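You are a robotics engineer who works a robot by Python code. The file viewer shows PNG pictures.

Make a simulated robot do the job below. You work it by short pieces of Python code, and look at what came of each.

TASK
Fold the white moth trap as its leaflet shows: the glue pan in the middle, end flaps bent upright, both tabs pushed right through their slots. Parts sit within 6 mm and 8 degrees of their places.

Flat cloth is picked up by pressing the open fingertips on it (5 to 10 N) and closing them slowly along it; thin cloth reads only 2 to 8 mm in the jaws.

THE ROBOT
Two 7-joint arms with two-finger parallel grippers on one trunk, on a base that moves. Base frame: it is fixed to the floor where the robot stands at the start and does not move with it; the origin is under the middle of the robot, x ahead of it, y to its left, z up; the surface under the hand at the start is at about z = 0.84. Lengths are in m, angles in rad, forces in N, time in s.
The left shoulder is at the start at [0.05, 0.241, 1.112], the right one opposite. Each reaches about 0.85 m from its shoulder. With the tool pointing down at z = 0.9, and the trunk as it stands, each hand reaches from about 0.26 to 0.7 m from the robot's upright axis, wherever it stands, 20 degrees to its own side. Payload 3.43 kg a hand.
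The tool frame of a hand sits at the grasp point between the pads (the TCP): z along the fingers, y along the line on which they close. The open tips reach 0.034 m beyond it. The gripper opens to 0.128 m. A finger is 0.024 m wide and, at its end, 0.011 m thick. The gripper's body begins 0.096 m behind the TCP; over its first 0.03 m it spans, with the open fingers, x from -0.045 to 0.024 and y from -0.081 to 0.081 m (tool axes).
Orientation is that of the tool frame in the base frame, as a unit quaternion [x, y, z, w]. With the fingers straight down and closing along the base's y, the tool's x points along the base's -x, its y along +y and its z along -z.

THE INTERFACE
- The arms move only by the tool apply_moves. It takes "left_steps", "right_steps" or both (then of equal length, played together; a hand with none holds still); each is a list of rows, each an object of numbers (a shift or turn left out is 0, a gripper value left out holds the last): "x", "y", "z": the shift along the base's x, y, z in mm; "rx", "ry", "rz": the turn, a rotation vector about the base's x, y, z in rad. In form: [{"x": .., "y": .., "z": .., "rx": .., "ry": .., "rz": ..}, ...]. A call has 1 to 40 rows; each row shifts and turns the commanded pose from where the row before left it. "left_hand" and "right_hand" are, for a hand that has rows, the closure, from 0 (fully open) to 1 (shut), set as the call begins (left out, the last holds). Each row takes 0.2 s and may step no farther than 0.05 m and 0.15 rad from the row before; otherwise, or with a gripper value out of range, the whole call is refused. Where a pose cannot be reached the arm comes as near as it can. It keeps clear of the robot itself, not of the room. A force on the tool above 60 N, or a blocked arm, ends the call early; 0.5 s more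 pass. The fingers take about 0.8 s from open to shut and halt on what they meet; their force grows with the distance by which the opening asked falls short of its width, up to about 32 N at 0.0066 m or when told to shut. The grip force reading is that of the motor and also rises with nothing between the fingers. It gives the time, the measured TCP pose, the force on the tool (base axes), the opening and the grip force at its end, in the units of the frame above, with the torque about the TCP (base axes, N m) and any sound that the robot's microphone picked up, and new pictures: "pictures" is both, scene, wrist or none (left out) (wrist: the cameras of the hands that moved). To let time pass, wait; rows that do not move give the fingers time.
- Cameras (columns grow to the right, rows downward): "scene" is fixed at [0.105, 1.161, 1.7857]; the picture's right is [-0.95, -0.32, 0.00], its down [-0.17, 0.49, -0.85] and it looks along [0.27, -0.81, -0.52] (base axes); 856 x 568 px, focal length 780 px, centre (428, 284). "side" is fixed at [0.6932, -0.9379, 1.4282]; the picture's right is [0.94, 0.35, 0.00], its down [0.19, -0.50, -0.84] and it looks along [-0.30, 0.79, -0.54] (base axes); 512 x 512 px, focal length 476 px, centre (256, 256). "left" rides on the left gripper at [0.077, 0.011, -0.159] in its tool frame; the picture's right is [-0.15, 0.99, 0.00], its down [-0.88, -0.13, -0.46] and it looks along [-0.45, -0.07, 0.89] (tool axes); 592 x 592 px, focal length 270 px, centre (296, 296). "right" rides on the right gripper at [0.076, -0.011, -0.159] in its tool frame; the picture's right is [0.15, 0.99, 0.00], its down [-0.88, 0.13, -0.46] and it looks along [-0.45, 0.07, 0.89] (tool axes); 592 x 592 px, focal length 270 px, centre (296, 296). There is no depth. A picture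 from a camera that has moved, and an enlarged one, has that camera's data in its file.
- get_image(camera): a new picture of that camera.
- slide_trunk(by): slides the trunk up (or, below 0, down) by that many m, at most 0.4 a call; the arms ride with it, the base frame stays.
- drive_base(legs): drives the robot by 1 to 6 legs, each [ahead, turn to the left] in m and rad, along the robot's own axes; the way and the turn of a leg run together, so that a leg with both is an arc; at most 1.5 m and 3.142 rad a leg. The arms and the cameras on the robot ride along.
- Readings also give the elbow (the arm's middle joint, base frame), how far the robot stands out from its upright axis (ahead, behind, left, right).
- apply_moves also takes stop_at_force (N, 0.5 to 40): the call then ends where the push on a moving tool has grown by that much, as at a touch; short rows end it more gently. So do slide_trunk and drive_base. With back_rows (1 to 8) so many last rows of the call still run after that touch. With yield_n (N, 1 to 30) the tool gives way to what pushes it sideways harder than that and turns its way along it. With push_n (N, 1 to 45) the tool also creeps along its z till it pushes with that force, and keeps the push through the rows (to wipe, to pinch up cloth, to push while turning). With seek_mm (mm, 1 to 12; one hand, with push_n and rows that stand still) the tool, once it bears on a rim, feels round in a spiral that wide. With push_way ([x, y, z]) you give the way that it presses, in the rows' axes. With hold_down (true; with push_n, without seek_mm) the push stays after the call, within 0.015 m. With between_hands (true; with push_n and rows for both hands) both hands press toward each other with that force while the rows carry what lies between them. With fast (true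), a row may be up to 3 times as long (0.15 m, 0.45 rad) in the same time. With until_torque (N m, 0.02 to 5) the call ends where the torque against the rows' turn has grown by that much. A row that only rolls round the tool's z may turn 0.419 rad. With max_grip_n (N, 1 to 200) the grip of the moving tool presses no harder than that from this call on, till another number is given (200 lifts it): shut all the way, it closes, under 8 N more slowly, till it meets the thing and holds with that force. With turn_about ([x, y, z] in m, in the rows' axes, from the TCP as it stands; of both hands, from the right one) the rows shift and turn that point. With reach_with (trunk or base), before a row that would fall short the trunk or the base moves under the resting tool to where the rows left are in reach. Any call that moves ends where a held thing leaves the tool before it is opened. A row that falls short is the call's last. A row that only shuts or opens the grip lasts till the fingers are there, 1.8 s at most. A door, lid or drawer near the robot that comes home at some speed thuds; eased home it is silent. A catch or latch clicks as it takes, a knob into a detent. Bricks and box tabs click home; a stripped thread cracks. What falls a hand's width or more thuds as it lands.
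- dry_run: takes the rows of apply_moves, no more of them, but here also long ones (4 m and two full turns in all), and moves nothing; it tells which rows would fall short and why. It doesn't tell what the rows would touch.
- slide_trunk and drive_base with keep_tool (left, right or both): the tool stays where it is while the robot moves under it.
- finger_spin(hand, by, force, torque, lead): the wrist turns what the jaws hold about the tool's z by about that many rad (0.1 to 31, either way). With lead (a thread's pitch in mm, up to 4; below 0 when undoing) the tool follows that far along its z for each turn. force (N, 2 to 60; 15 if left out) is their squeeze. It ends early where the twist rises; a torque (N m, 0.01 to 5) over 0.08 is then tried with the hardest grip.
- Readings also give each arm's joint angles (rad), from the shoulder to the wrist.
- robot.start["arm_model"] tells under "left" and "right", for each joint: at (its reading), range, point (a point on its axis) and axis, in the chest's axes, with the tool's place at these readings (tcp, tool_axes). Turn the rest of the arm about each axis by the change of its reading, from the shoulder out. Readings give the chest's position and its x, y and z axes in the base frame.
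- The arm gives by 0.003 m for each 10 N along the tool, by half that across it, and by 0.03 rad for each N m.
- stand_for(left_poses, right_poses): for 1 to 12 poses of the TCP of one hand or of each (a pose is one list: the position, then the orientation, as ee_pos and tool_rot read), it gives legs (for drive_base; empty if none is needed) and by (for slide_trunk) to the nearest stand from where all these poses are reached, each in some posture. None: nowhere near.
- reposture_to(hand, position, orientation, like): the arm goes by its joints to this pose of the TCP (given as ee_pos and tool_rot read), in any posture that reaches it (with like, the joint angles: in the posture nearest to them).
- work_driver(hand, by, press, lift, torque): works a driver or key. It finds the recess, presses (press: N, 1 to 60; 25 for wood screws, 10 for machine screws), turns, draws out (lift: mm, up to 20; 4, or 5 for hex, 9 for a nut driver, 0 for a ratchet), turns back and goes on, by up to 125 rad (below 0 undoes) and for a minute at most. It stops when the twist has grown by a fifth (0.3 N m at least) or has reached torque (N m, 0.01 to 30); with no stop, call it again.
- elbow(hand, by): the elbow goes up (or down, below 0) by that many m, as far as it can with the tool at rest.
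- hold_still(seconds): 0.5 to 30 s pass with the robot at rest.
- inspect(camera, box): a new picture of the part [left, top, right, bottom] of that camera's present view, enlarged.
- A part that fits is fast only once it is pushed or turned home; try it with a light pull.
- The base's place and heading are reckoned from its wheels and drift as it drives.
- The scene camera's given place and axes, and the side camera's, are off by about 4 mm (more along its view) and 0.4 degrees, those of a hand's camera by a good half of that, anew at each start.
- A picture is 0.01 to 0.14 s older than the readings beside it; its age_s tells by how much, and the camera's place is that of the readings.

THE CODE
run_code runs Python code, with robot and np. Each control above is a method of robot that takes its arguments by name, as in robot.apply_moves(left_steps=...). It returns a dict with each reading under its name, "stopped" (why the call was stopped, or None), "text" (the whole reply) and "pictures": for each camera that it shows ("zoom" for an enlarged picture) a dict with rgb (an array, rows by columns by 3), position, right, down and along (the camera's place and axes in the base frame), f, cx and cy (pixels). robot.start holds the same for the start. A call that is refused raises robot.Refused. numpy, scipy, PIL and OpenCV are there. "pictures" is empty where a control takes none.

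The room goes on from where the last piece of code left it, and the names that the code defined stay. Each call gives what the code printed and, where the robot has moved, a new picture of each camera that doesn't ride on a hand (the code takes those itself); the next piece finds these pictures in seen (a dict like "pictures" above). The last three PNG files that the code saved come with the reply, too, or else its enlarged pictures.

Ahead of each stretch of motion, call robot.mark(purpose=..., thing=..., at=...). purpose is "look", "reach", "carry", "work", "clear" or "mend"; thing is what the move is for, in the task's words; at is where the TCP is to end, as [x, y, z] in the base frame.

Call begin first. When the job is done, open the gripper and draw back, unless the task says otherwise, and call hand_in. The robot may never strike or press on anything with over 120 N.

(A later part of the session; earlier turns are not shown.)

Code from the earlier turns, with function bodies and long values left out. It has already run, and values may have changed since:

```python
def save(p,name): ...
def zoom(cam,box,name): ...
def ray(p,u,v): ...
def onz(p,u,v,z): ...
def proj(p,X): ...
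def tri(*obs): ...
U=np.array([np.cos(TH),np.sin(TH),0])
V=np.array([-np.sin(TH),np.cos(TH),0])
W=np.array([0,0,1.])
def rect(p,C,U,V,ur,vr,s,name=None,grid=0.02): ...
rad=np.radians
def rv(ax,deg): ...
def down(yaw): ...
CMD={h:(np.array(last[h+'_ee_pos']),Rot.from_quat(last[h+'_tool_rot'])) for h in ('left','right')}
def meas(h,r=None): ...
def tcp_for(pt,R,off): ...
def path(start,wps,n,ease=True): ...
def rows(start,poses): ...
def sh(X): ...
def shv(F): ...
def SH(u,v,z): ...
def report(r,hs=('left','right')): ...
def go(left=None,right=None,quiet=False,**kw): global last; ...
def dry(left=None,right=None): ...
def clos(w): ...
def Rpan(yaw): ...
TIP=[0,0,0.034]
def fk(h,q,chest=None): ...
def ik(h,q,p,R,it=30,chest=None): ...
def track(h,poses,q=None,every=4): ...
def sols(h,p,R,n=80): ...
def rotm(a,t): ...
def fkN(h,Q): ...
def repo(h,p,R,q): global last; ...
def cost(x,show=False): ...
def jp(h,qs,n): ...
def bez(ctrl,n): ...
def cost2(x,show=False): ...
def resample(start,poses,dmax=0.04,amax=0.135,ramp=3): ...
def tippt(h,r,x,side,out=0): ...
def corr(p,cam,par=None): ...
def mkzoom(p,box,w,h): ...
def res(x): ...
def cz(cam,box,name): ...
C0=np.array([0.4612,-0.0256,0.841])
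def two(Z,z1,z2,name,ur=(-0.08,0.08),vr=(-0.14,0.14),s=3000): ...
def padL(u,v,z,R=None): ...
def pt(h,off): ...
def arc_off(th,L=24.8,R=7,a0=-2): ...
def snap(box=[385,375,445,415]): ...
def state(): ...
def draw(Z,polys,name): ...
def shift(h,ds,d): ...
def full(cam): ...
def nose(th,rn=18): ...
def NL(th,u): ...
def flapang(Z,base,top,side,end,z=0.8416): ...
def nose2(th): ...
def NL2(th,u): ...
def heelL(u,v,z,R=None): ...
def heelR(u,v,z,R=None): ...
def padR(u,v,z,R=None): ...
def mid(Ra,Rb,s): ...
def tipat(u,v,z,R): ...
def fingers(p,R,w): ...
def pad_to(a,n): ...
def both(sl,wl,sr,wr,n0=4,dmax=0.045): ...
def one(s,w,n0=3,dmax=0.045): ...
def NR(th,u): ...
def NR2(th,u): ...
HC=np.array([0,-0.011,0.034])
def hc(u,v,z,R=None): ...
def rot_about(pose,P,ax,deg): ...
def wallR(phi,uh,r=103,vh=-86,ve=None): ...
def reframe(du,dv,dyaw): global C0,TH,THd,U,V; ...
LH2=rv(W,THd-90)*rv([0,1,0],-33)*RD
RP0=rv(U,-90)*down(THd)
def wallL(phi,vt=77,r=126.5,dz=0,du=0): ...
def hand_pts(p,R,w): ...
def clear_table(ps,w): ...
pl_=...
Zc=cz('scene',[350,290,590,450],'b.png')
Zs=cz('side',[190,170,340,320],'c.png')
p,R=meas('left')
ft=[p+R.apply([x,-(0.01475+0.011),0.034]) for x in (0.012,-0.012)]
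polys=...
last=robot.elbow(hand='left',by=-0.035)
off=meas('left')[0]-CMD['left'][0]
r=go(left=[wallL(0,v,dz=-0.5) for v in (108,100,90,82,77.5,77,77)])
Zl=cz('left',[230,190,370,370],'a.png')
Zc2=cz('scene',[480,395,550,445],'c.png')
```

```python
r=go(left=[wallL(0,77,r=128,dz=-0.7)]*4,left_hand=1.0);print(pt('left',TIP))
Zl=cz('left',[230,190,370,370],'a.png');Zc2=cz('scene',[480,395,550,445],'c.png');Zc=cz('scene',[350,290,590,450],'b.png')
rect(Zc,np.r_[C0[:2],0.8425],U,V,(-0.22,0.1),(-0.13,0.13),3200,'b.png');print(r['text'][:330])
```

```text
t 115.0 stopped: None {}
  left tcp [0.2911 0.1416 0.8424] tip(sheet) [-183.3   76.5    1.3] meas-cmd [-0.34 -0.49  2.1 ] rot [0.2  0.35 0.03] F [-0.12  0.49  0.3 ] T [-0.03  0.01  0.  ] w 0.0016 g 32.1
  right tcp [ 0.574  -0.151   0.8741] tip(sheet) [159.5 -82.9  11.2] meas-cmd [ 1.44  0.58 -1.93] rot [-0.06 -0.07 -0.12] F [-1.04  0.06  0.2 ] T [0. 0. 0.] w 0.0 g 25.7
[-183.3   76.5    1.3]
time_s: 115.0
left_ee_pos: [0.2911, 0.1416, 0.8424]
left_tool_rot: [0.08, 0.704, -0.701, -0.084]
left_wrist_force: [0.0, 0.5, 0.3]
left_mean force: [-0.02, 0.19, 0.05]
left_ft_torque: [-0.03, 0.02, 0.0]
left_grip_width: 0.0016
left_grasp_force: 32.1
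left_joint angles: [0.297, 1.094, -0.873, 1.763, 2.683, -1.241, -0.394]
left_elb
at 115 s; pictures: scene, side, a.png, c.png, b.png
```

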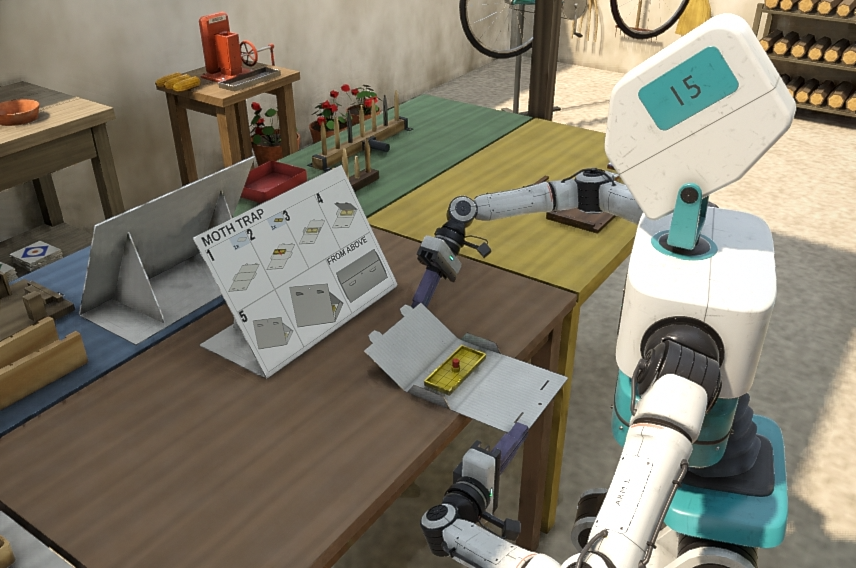

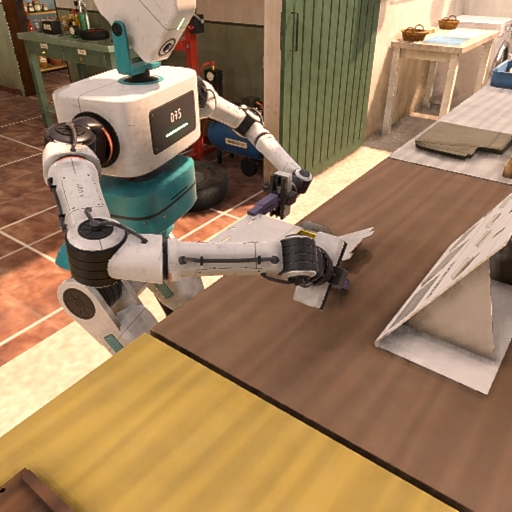

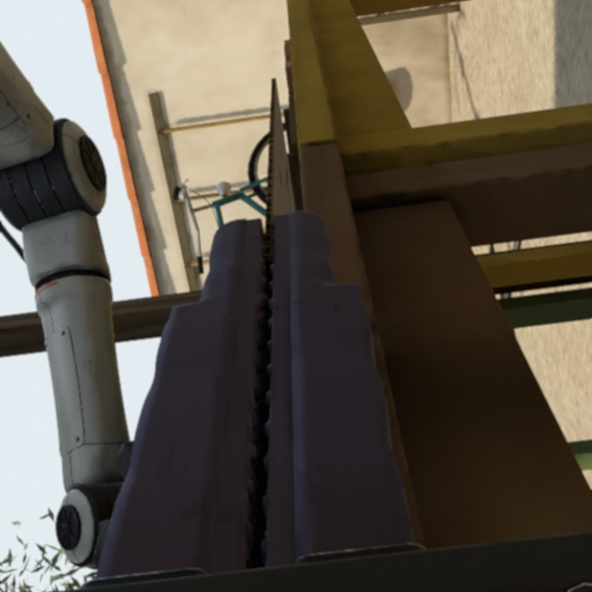

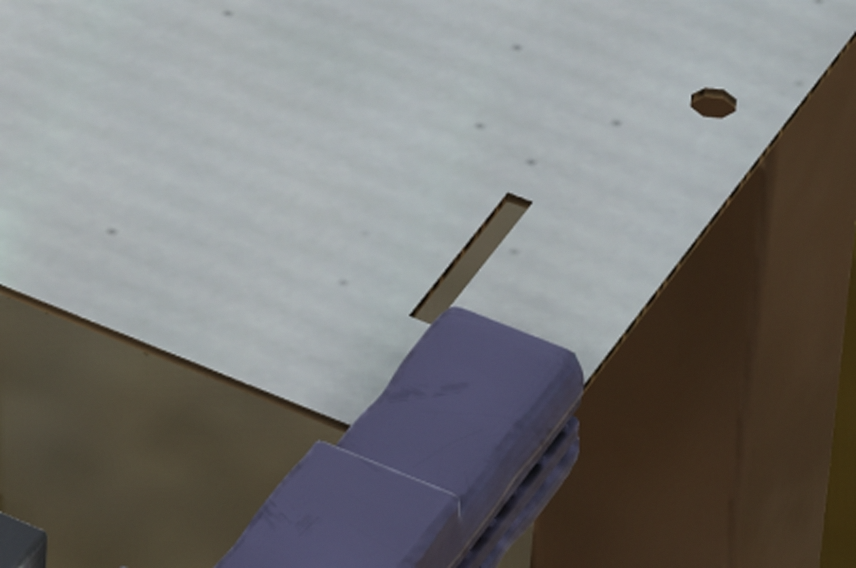

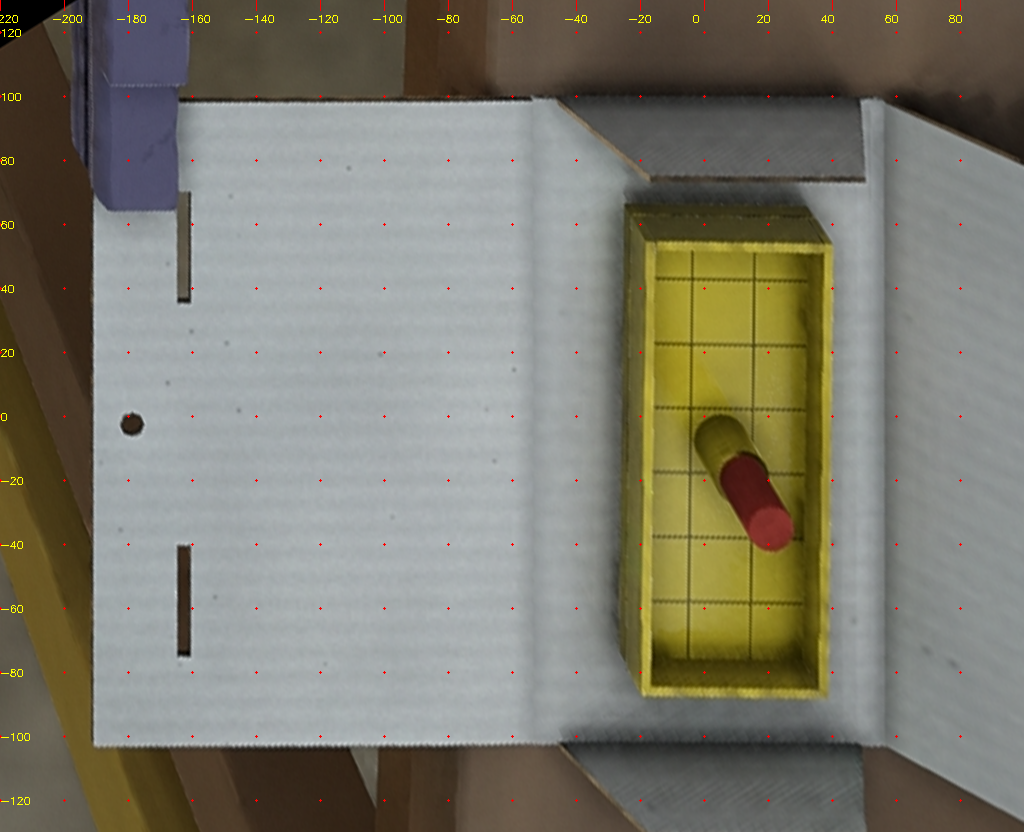

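```python
CMD['left']=(CMD['left'][0]+[0,0,0.0013],CMD['left'][1])
CMD['right']=(CMD['right'][0]+(1.0*U+0.3*V-1.3*W)/1000,CMD['right'][1])
VE=-100.5
def WL(phi,dz=0.4,du=0): return wallL(phi,77,128.2,dz,du)
def WR(phi,du=0,r=104): return wallR(phi,54.5+du,r,-88.5)
tab=[27,31,35,40,46,53,61,69,77,85,90,96,100]
slo=[1,4,9,15,21,27,32,37,42,46,48,50,51]
robot.mark(purpose='work',thing='tab wall and slot wall',at=WR(128)[0].tolist())
r=go(left=[WL(p) for p in slo]+[WL(51)]*2,right=[WR(p) for p in tab]+[WR(100)]*2);print(shv(r['left_mean force']),shv(r['right_mean force']),r['left_joint angles'],r['left_elbow'])
Zr=cz('right',[130,60,490,420],'a.png');Zc=cz('scene',[370,260,580,420],'b.png');Zl=cz('left',[130,100,470,440],'c.png')
```

```text
t 118.7 stopped: None {}
  left tcp [0.3378 0.1322 0.9397] tip(sheet) [-136.    78.1   98.8] meas-cmd [-0.05  1.14 -1.33] rot [-0.12 -0.15 -0.54] F [-1.75 -0.    1.  ] T [-0.   -0.03 -0.32] w 0.0016 g 31.7
  right tcp [ 0.4728 -0.1275  0.9355] tip(sheet) [ 55.6 -83.4  72.6] meas-cmd [-0.5  -1.91 -0.15] rot [-0.06 -0.07 -0.12] F [0.66 0.26 1.1 ] T [ 0.01 -0.04 -0.03] w 0.0 g 24.8
[-1.66 -0.13  1.27] [1.12 0.36 0.19] [0.422, 1.052, -0.681, 1.84, 2.655, -1.253, 0.833] [0.1318, 0.503, 0.9642]
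at 119 s; pictures: scene, side, a.png, b.png, c.png
```

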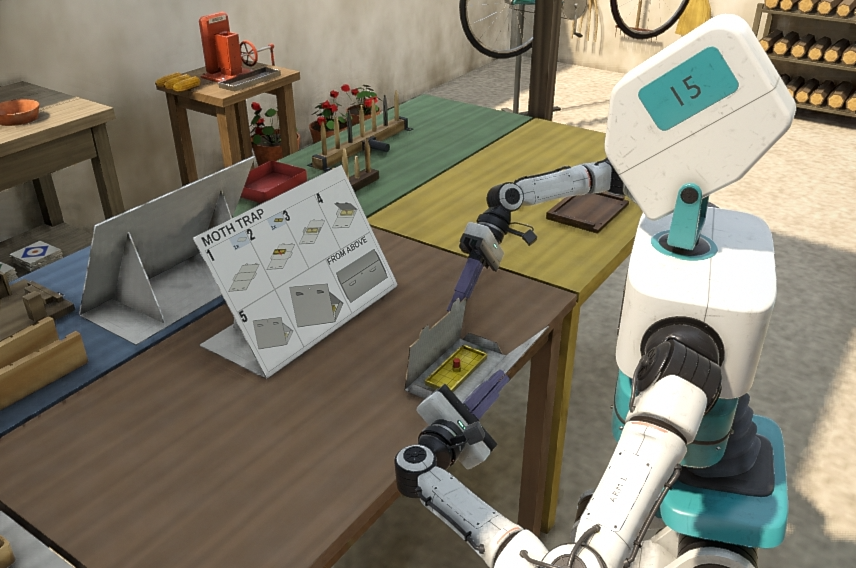

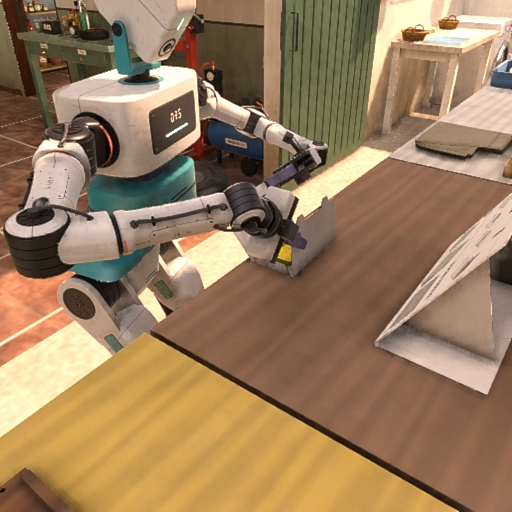

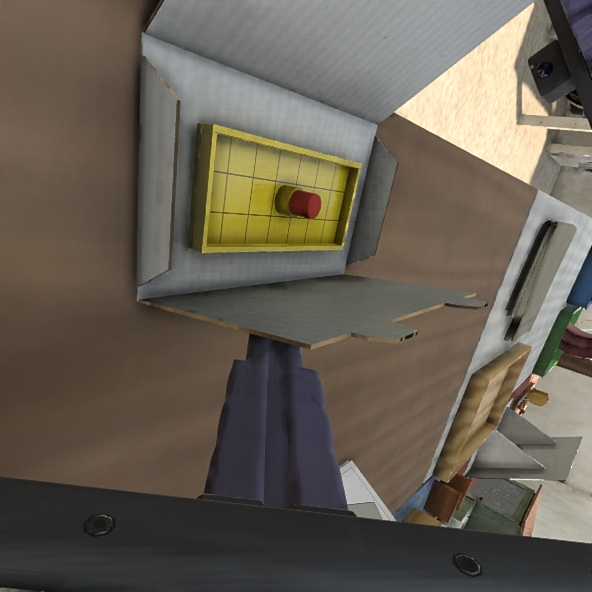

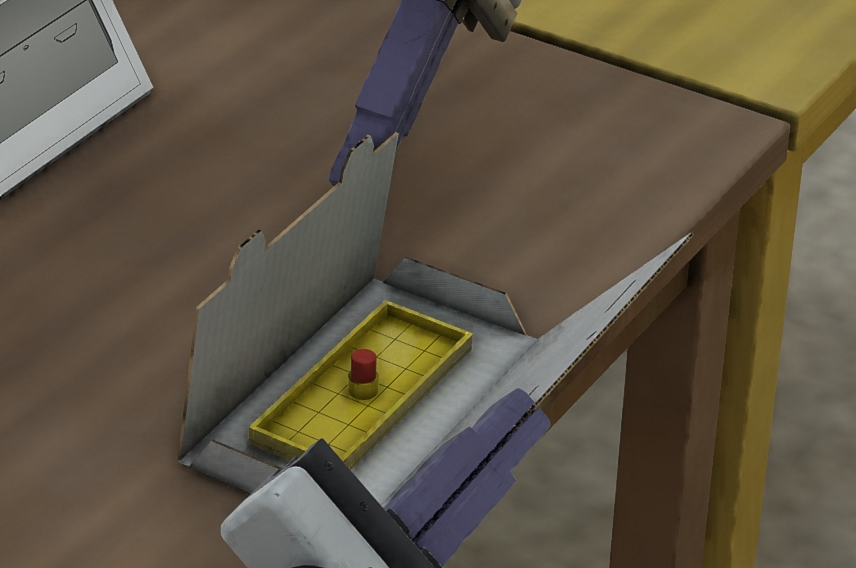

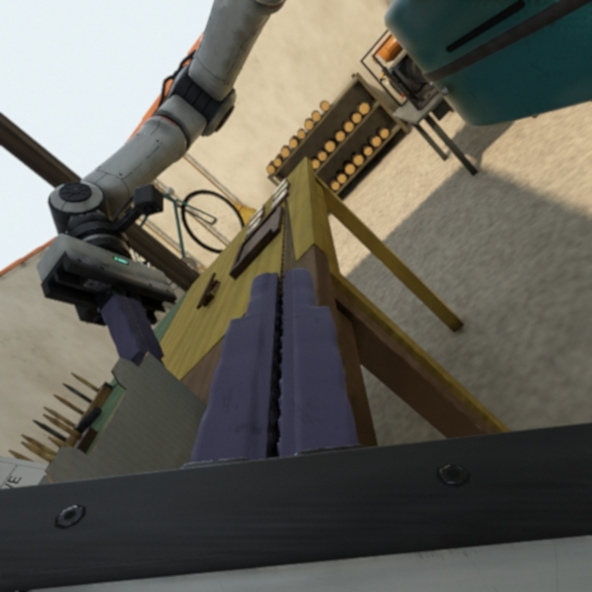

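```python
c=sh(tri((Zr,311,345),(Zc,398,133))[0]);h=sh(tri((Zr,139,298),(Zc,375,279))[0]);print(c,h,np.degrees(np.arctan2(c[2]-h[2],c[0]-h[0])),pt('right',HC))
tab=[102,106,111,116,121,125,127,128,128,128,128,128]
slo=[52,55,60,66,73,80,87,92,96,98,98,98]
r=go(left=[WL(p,0.8) for p in slo],right=[WR(p) for p in tab]);print(shv(r['left_mean force']),shv(r['right_mean force']),r['left_joint angles'],r['left_elbow'],pt('right',HC))
Zr=cz('right',[150,130,430,410],'a.png');Zc=cz('scene',[385,280,535,410],'b.png');Zs=cz('side',[240,175,350,285],'c.png')
```

```text
[  36.6 -103.   107. ] [  49.  -103.     2.7] 96.77994674268999 [ 55.6 -90.4  64.2]
t 121.4 stopped: None {}
  left tcp [0.4338 0.1069 0.9676] tip(sheet) [-37.   75.7 126.4] meas-cmd [ 0.67 -1.32 -1.15] rot [ 0.3   0.3  -0.79] F [-1.4  0.7  0.1] T [ 0.15  0.06 -0.26] w 0.0016 g 31.5
  right tcp [ 0.4443 -0.1191  0.9238] tip(sheet) [ 26.  -81.8  60.9] meas-cmd [-1.17 -0.32  0.58] rot [-0.06 -0.07 -0.12] F [ 1.16 -0.55  0.4 ] T [-0.01 -0.01 -0.01] w 0.0 g 24.7
[-1.15 -0.56 -0.54] [ 0.68 -0.04  1.15] [0.737, 0.787, -0.749, 1.504, 2.553, -1.37, 1.819] [0.2156, 0.4505, 0.9491] [ 26.  -88.9  52.5]
at 121 s; pictures: scene, side, a.png, b.png, c.png
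```

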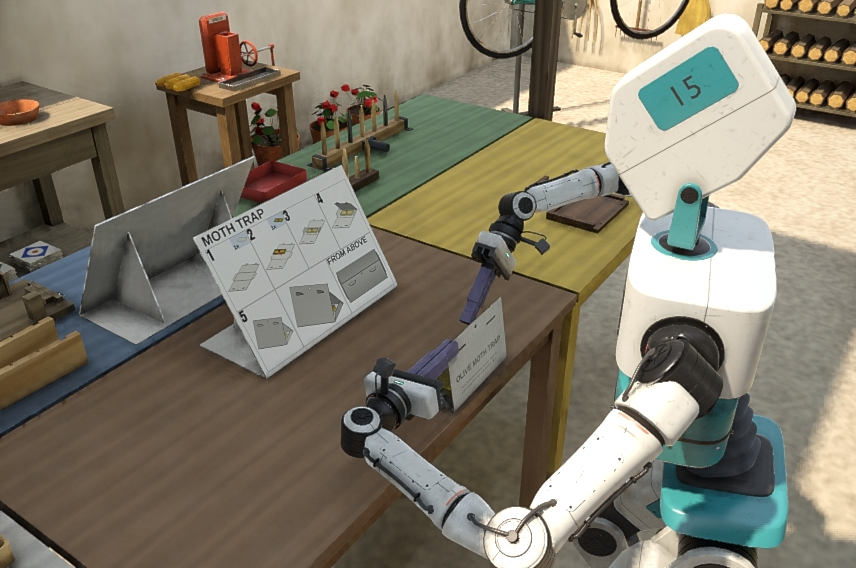

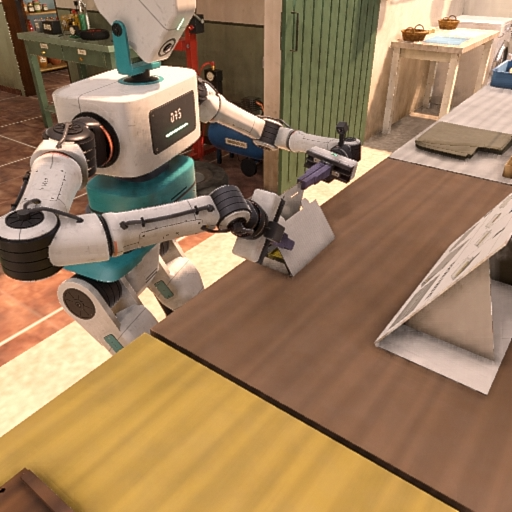

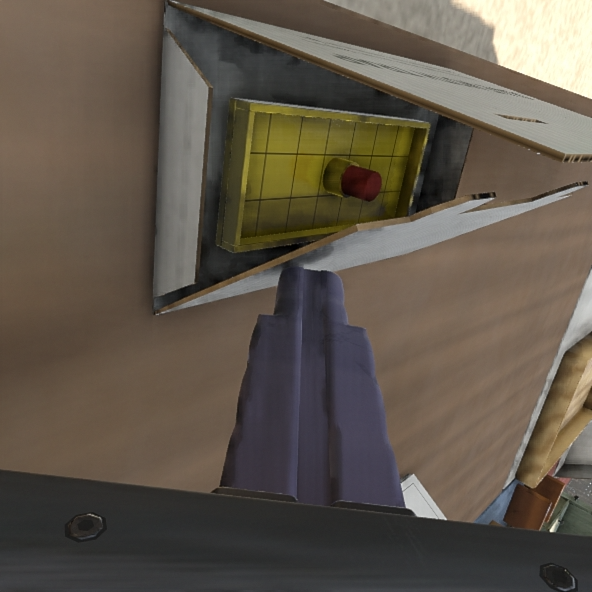

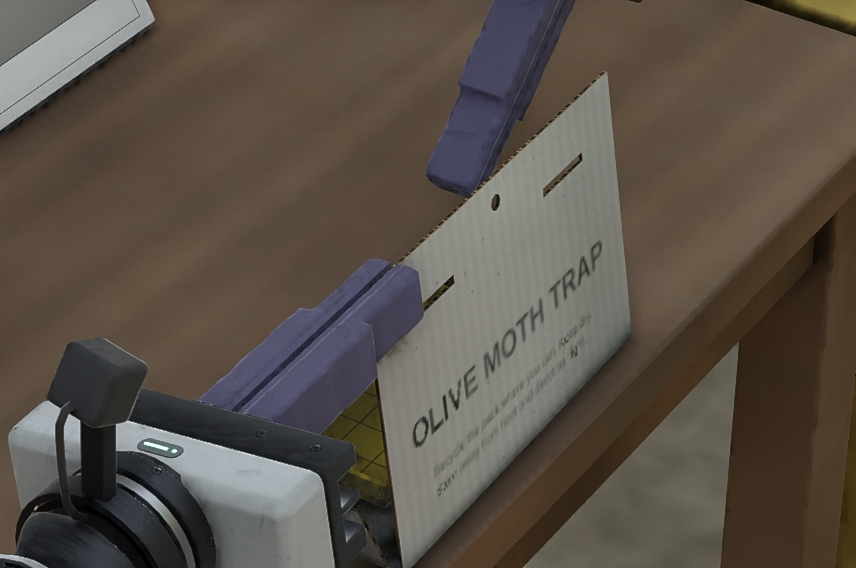

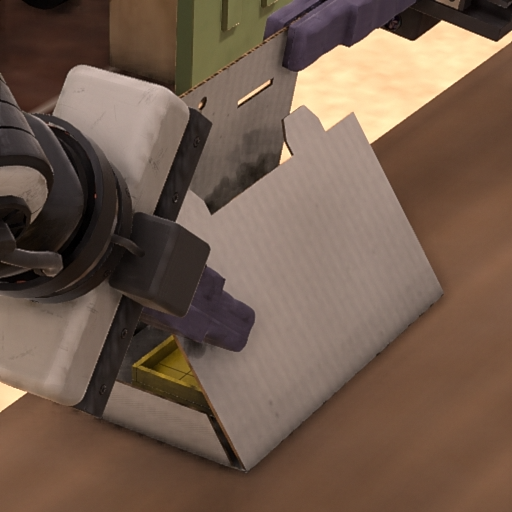

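```python
def onv(Z,u,v,vv):
    o,d=ray(Z,u,v);return sh(o+d*(vv/1000-(o-C0)@V)/(d@V))
for vv in (-100,-103):
    A,B,Tc,Sc=[onv(Zr,*uv,vv) for uv in ((166,1),(155,312),(357,227),(563,158))];tt=onv(Zr,474,196,vv+35)
    f=lambda a,b:(round(float(np.degrees(np.arctan2(b[2]-a[2],b[0]-a[0]))),1),round(float(np.hypot(b[2]-a[2],b[0]-a[0])),1))
    print(A,B,Tc,Sc,tt,'floor',f(A,B),'tab',f(B,Tc),f(B,tt),'slot',f(A,Sc))
print('left end', onv(Zs,444,293,97),onv(Zs,354,112,97),f(onv(Zs,444,293,97),onv(Zs,354,112,97)))
print('far hinge',sh(onz(Zs,444,293,0.8415)),sh(onz(Zs,247,470,0.8415)))
print('left tab tip',sh(tri((Zs,304,105),(Zr,588,183))[0]),'slot L',sh(tri((Zs,273,82),(Zc,423,305))[0]))
Zr_=cz('right',[190,110,470,390],'a.png');rect(Zr_,SH(0,-102,0),U,W,(-0.08,0.08),(-0.01,0.15),5000,'a.png',0.01);
```

```text
[ -61.9 -100.     2. ] [  46.8 -100.     0.8] [ -13.  -100.    88.6] [ -41.4 -100.   136.3] [-23.3 -65.  104.9] floor (-0.6, 108.7) tab (124.3, 106.2) (124.0, 125.5) slot (81.3, 135.9)
[ -61.7 -103.     5.9] [  44.6 -103.     4.7] [ -13.9 -103.    90.5] [ -41.6 -103.   137.1] [-23.8 -68.  106.2] floor (-0.6, 106.3) tab (124.3, 103.8) (124.0, 122.4) slot (81.3, 132.7)
left end [54.9 97.   1.1] [-4.5 97.  90.2] (123.7, 107.1)
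far hinge [54.5 98.   0.5] [  50.2 -100.9    0.5]
left tab tip [-19.6  69.4 102.3] slot L [-38.2  64.  111.4]
at 121 s; pictures: a.png
```

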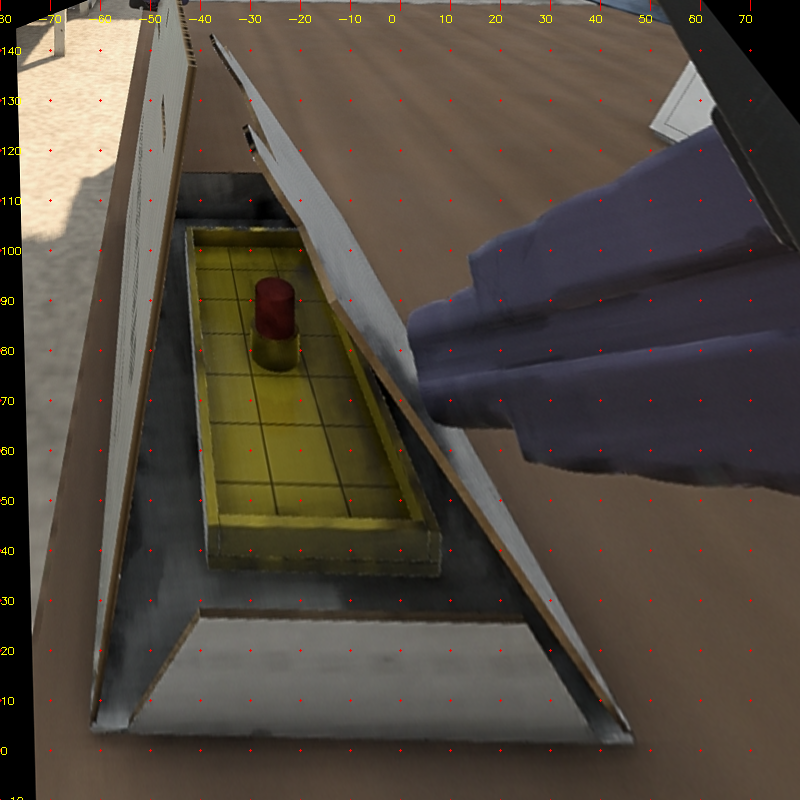

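```python
tab=[128.5,129,129.5,129.5,129.5,129.5,129.5]
slo=[99.5,102,105,107,108,108,108]
r=go(left=[WL(p,0.6) for p in slo],right=[WR(p) for p in tab]);print(shv(r['left_mean force']),shv(r['right_mean force']),pt('right',HC))
Zr=cz('right',[200,110,460,370],'a.png');Zc=cz('scene',[435,295,525,365],'b.png');Zs=cz('side',[275,178,330,233],'c.png')
```

```text
t 122.8 stopped: None {}
  left tcp [0.4531 0.1026 0.9628] tip(sheet) [-17.   76.  121.8] meas-cmd [-1.33 -1.05 -0.73] rot [ 0.07  0.14 -0.45] F [-1.45  0.07 -0.5 ] T [ 0.07  0.07 -0.34] w 0.0016 g 31.7
  right tcp [ 0.4422 -0.1189  0.9227] tip(sheet) [ 23.9 -82.1  59.8] meas-cmd [-1.92 -0.61  0.53] rot [-0.06 -0.07 -0.12] F [ 1.3  -0.72  0.3 ] T [ 0.01 -0.06 -0.01] w 0.0 g 25.2
[-2.07 -0.24 -0.01] [1.19 0.29 0.09] [ 23.9 -89.1  51.4]
at 123 s; pictures: scene, side, a.png, b.png, c.png
```

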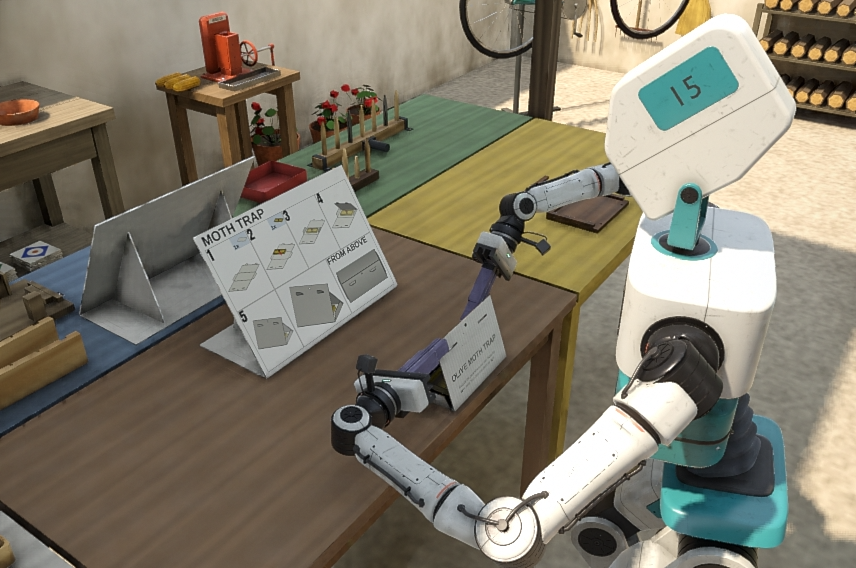

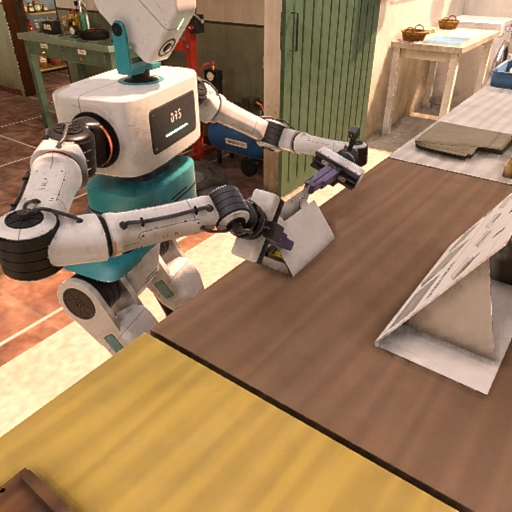

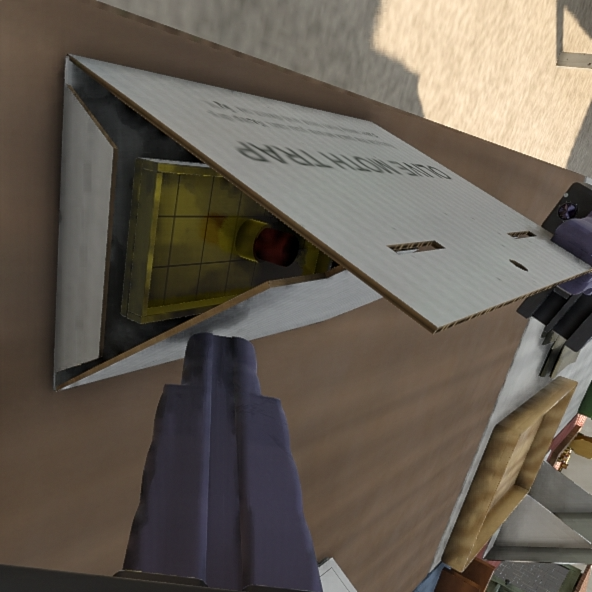

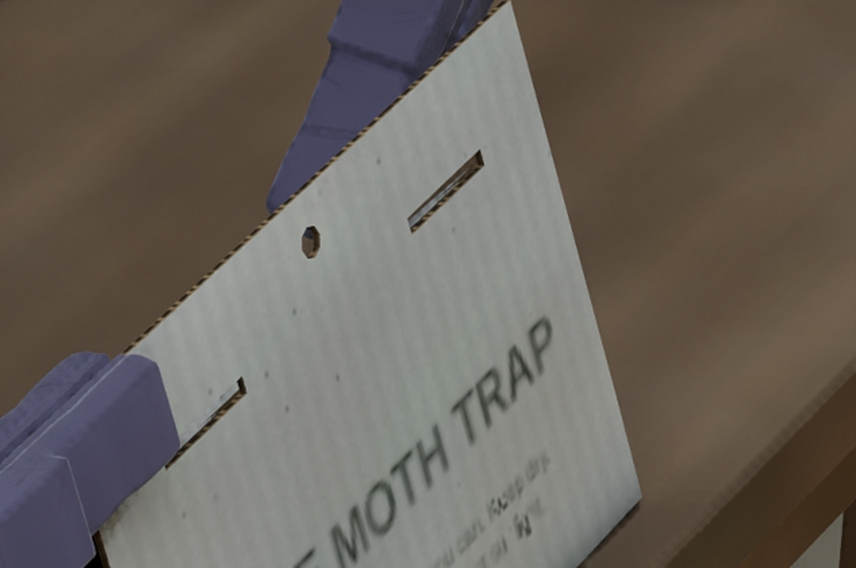

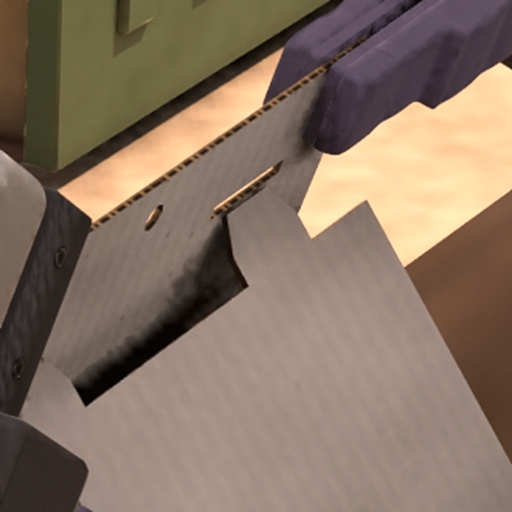

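```python
def profile(Z,uvs,vv=-100):
    A,B,Tc,Sc=[onv(Z,*uv,vv)[[0,2]] for uv in uvs];ang=lambda d:np.degrees(np.arctan2(d[1],d[0]))
    fl=ang(B-A);al=180-(ang(Tc-B)-fl);be=ang(Sc-A)-fl
    tip=np.array([110-126*np.cos(rad(al)),126*np.sin(rad(al))])
    print('A',A,'B',B,'floor %.1f len %.1f alpha %.1f beta %.1f'%(fl,np.linalg.norm(B-A),al,be),'tip along %.1f gap %.1f'%(tip@[np.cos(rad(be)),np.sin(rad(be))],tip@[np.sin(rad(be)),-np.cos(rad(be))]))
profile(Zr,((69,56),(56,388),(271,283),(436,332)))
Za=cz('right',[360,195,410,245],'a.png');Zb=cz('scene',[470,305,495,325],'b.png');Zl=cz('left',[230,220,370,360],'c.png')
```

```text
A [-60.9   1.3] B [48.6 -0.1] floor -0.7 len 109.5 alpha 52.7 beta 72.0 tip along 105.8 gap 1.1
at 123 s; pictures: a.png, b.png, c.png
```

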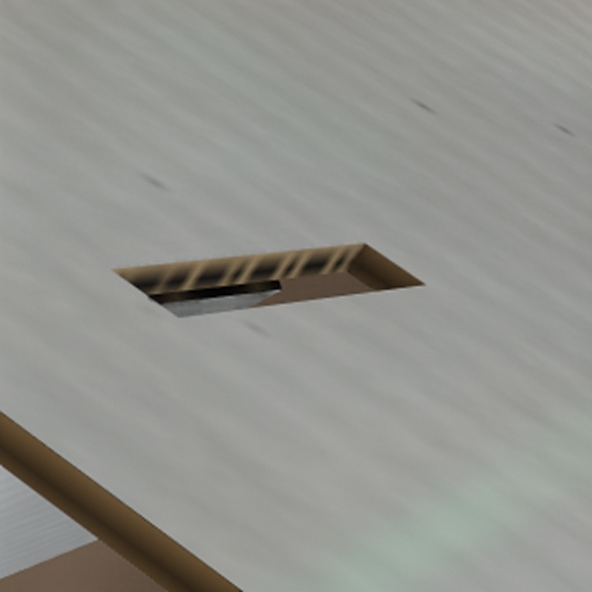

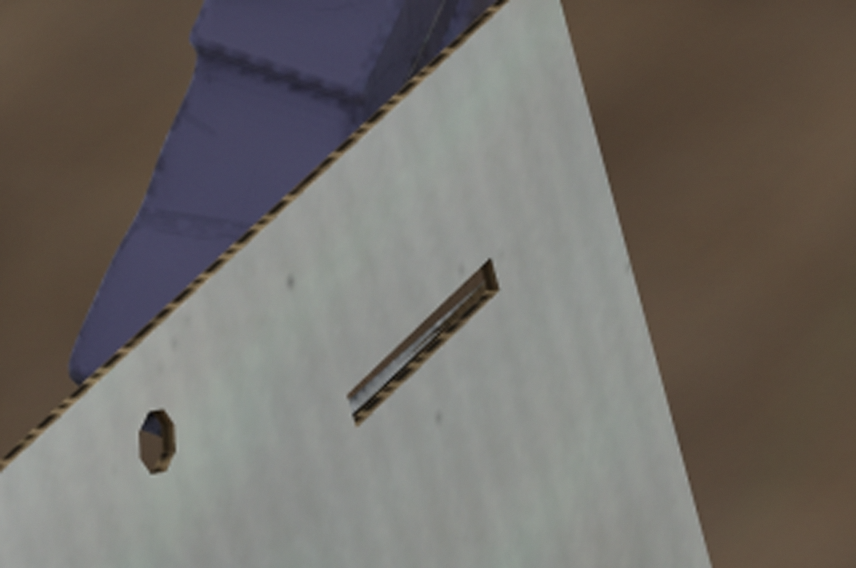

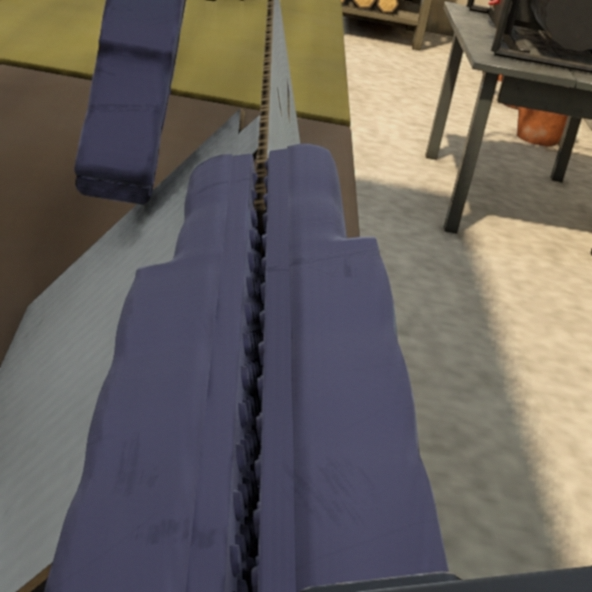

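```python
tab=[129.3,128.8,128.2,127.6,127.1,126.7,126.4,126.2,126.2,126.2]
slo=[108.6,109.3,110,110.7,111.4,112,112.6,113,113,113]
robot.mark(purpose='work',thing='tabs into their slots',at=WL(121)[0].tolist())
r=go(left=[WL(p,0.6) for p in slo],right=[WR(p) for p in tab]);print(shv(r['left_mean force']),shv(r['right_mean force']),pt('right',HC));print(r['text'][-250:])
Zr=cz('right',[200,110,460,370],'a.png');Zc=cz('scene',[435,295,525,365],'b.png');Zs=cz('side',[275,178,330,233],'c.png')
```

```text
t 124.9 stopped: None {}
  left tcp [0.464  0.099  0.9603] tip(sheet) [ -5.7  75.  119.2] meas-cmd [-0.37 -2.04  0.69] rot [ 0.14 -0.02 -0.69] F [-1.63 -0.49 -0.2 ] T [ 0.03  0.08 -0.21] w 0.0016 g 31.9
  right tcp [ 0.4462 -0.1209  0.9253] tip(sheet) [ 28.2 -83.1  62.4] meas-cmd [-0.56 -1.63  0.87] rot [-0.06 -0.07 -0.12] F [ 1.09 -0.26  0.7 ] T [-0.05 -0.09 -0.03] w 0.0 g 24.5
[-1.52 -0.65 -0.21] [ 0.9   0.5  -0.05] [ 28.2 -90.2  54. ]
93, -4.014]
trunk travel left (down, up): [-0.28, 0.121]
robot x, y, heading: [-0.0018, -0.0016, -0.005]
stands out: [0.567, 0.28, 0.499, 0.577]
chest position: [-0.0007, -0.001, 1.1104]
chest axes: [[1.0, 0.0, 0.0], [0.0, 1.0, 0.0], [0.0, 0.0, 1.0]]
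at 125 s; pictures: scene, side, a.png, b.png, c.png
```

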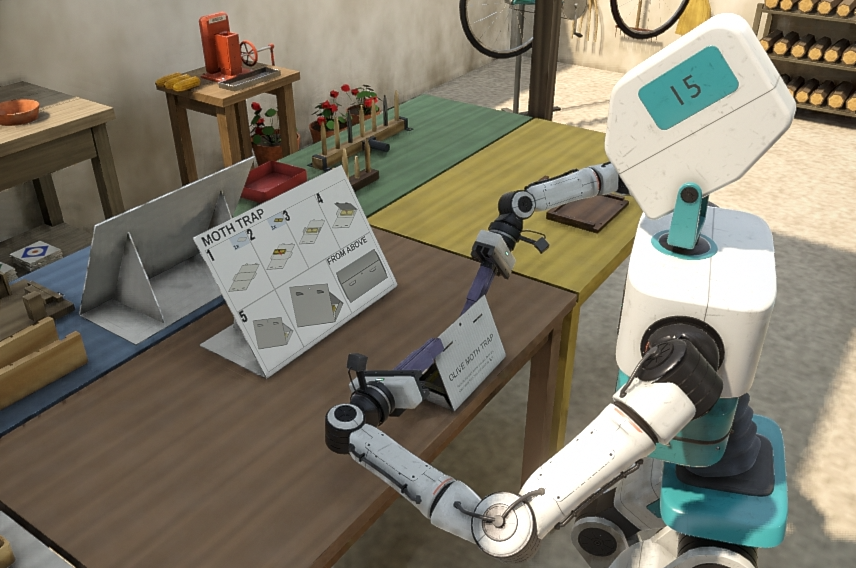

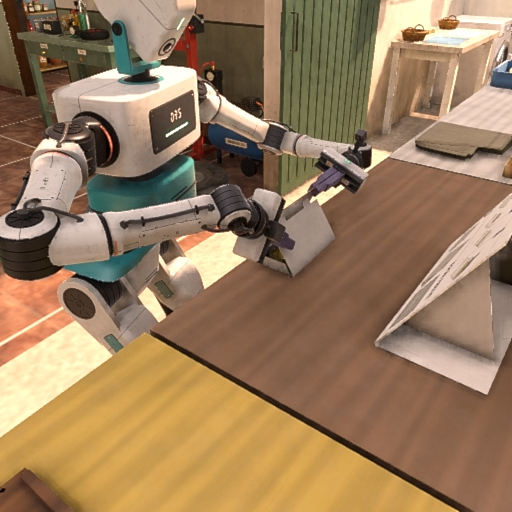

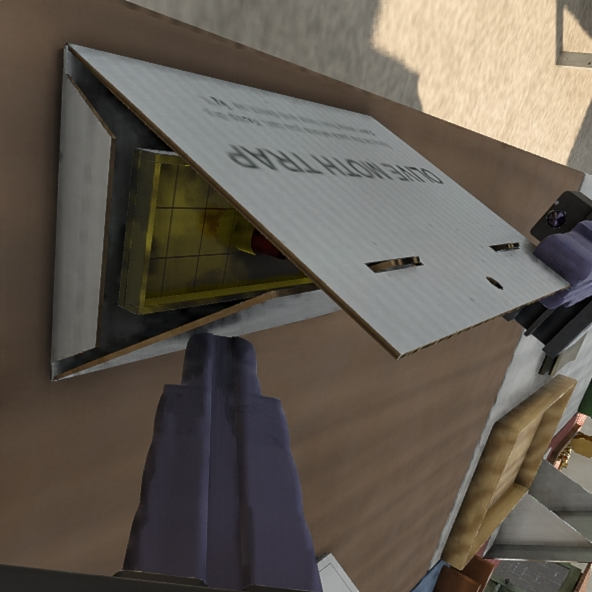

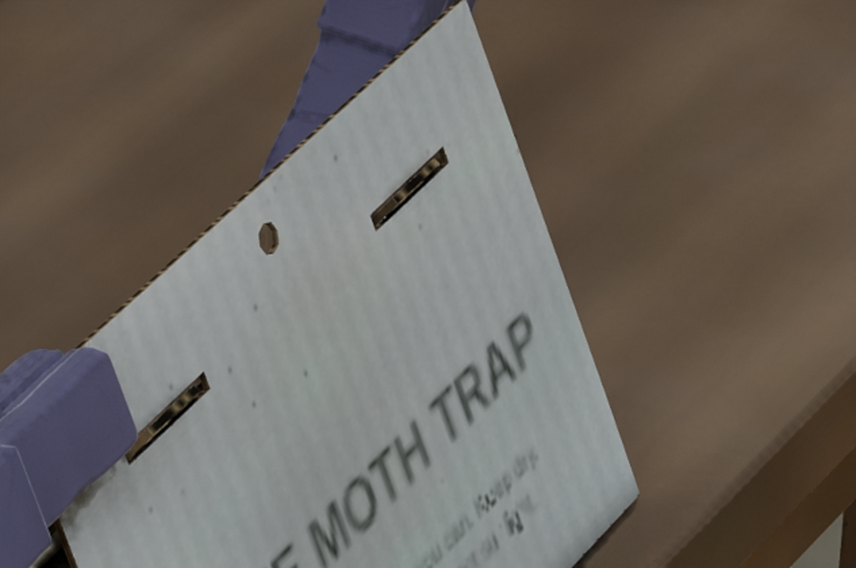

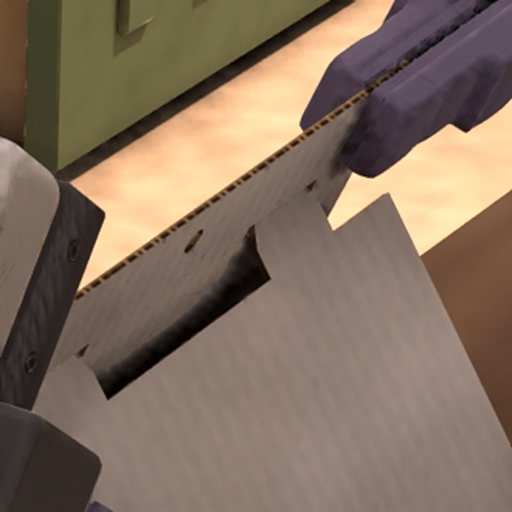

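```python
def extra(r):
    known=('time_s','ee_pos','tool_rot','wrist_force','mean force','ft_torque','grip_width','grasp_force','joint','elbow','trunk','robot x','stands','chest')
    print([l for l in r['text'].splitlines() if not any(k in l for k in known)])
slo=[113.7,114.7,115.7,116.7,117.7,118.6,119.4,120,120.4,120.4,120.4]
tab=[126.2-(p-113)*0.55 for p in slo]
r=go(left=[WL(p,0.5) for p in slo],right=[WR(p) for p in tab]);print(shv(r['left_mean force']),shv(r['right_mean force']),pt('right',HC));extra(r)
Zr=cz('right',[200,110,460,370],'a.png');Zc=cz('scene',[425,295,515,365],'b.png');Zs=cz('side',[275,178,335,238],'c.png')
```

```text
t 127.2 stopped: None {'heard': 'click, click, click, click'}
  left tcp [0.4778 0.0981 0.9589] tip(sheet) [  7.7  77.3 118.2] meas-cmd [-1.51  0.27  6.83] rot [-0.54 -0.57 -1.13] F [-5.97  1.36 14.2 ] T [ 0.13 -0.19 -0.37] w 0.0016 g 32.1
  right tcp [ 0.4498 -0.1195  0.9293] tip(sheet) [ 31.4 -80.9  66.4] meas-cmd [-1.25  0.56  2.32] rot [-0.06 -0.12 -0.02] F [ 2.1  -1.04  0.9 ] T [-0.03 -0.04 -0.02] w 0.0 g 25.3
[-5.59  1.15 13.52] [ 2.19 -0.96  0.43] [ 31.4 -88.   58. ]
['heard: click, click, click, click']
at 127 s; pictures: scene, side, a.png, b.png, c.png
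```

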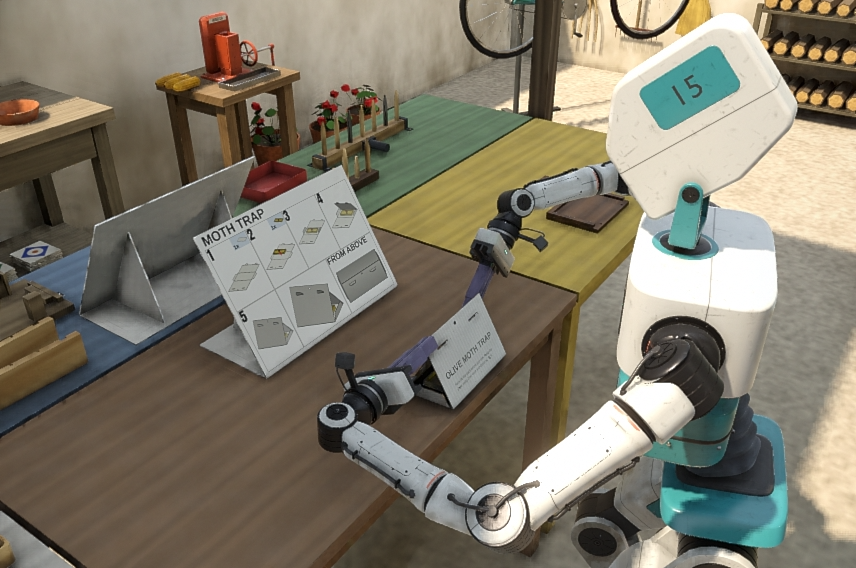

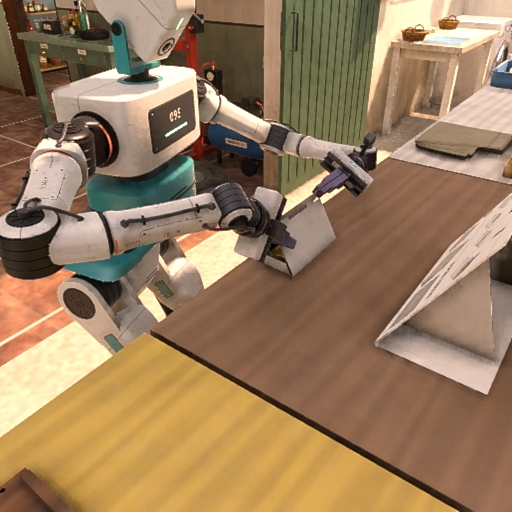

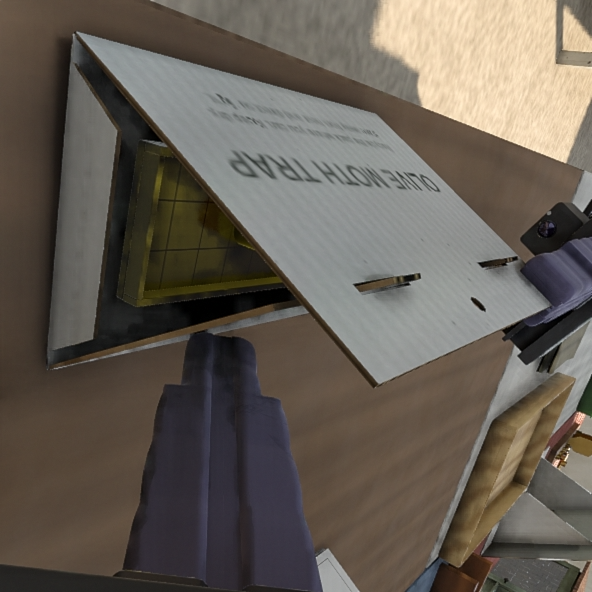

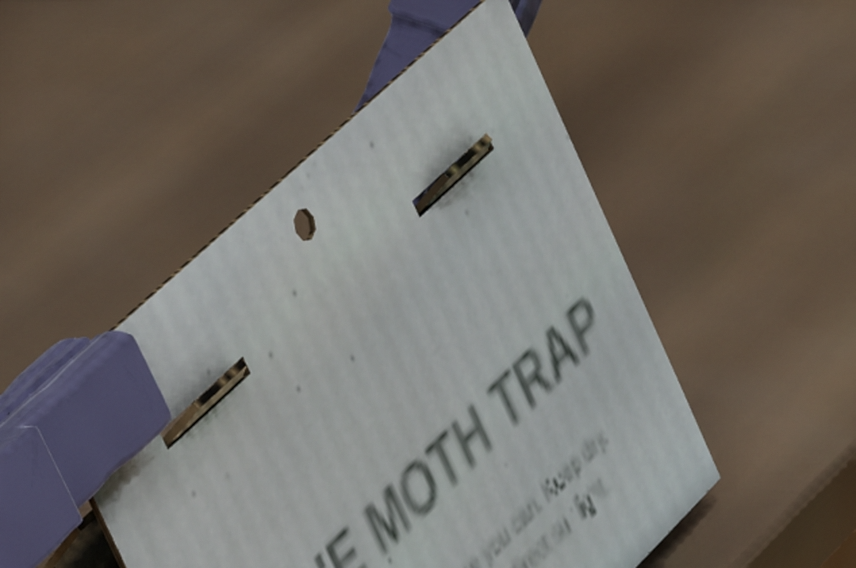

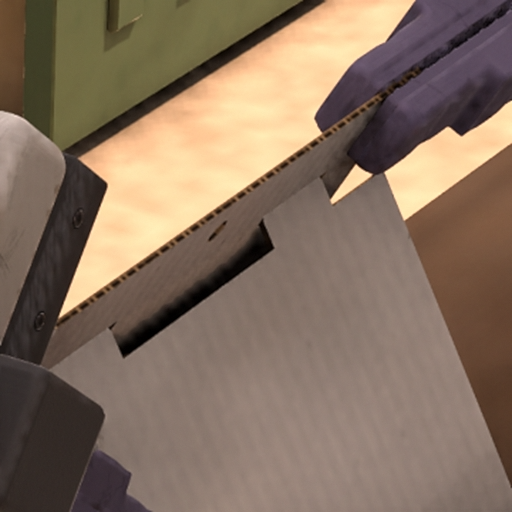

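```python
profile(Zr,((76,34),(51,367),(272,305),(375,386)))
Za=cz('right',[320,200,400,280],'a.png');Zl=cz('left',[240,215,350,325],'b.png');Zb=cz('side',[298,188,328,218],'c.png')
```

```text
A [-61.2  10.8] B [46.4  3.9] floor -3.7 len 107.8 alpha 56.8 beta 64.2 tip along 112.8 gap -9.0
at 127 s; pictures: a.png, b.png, c.png
```

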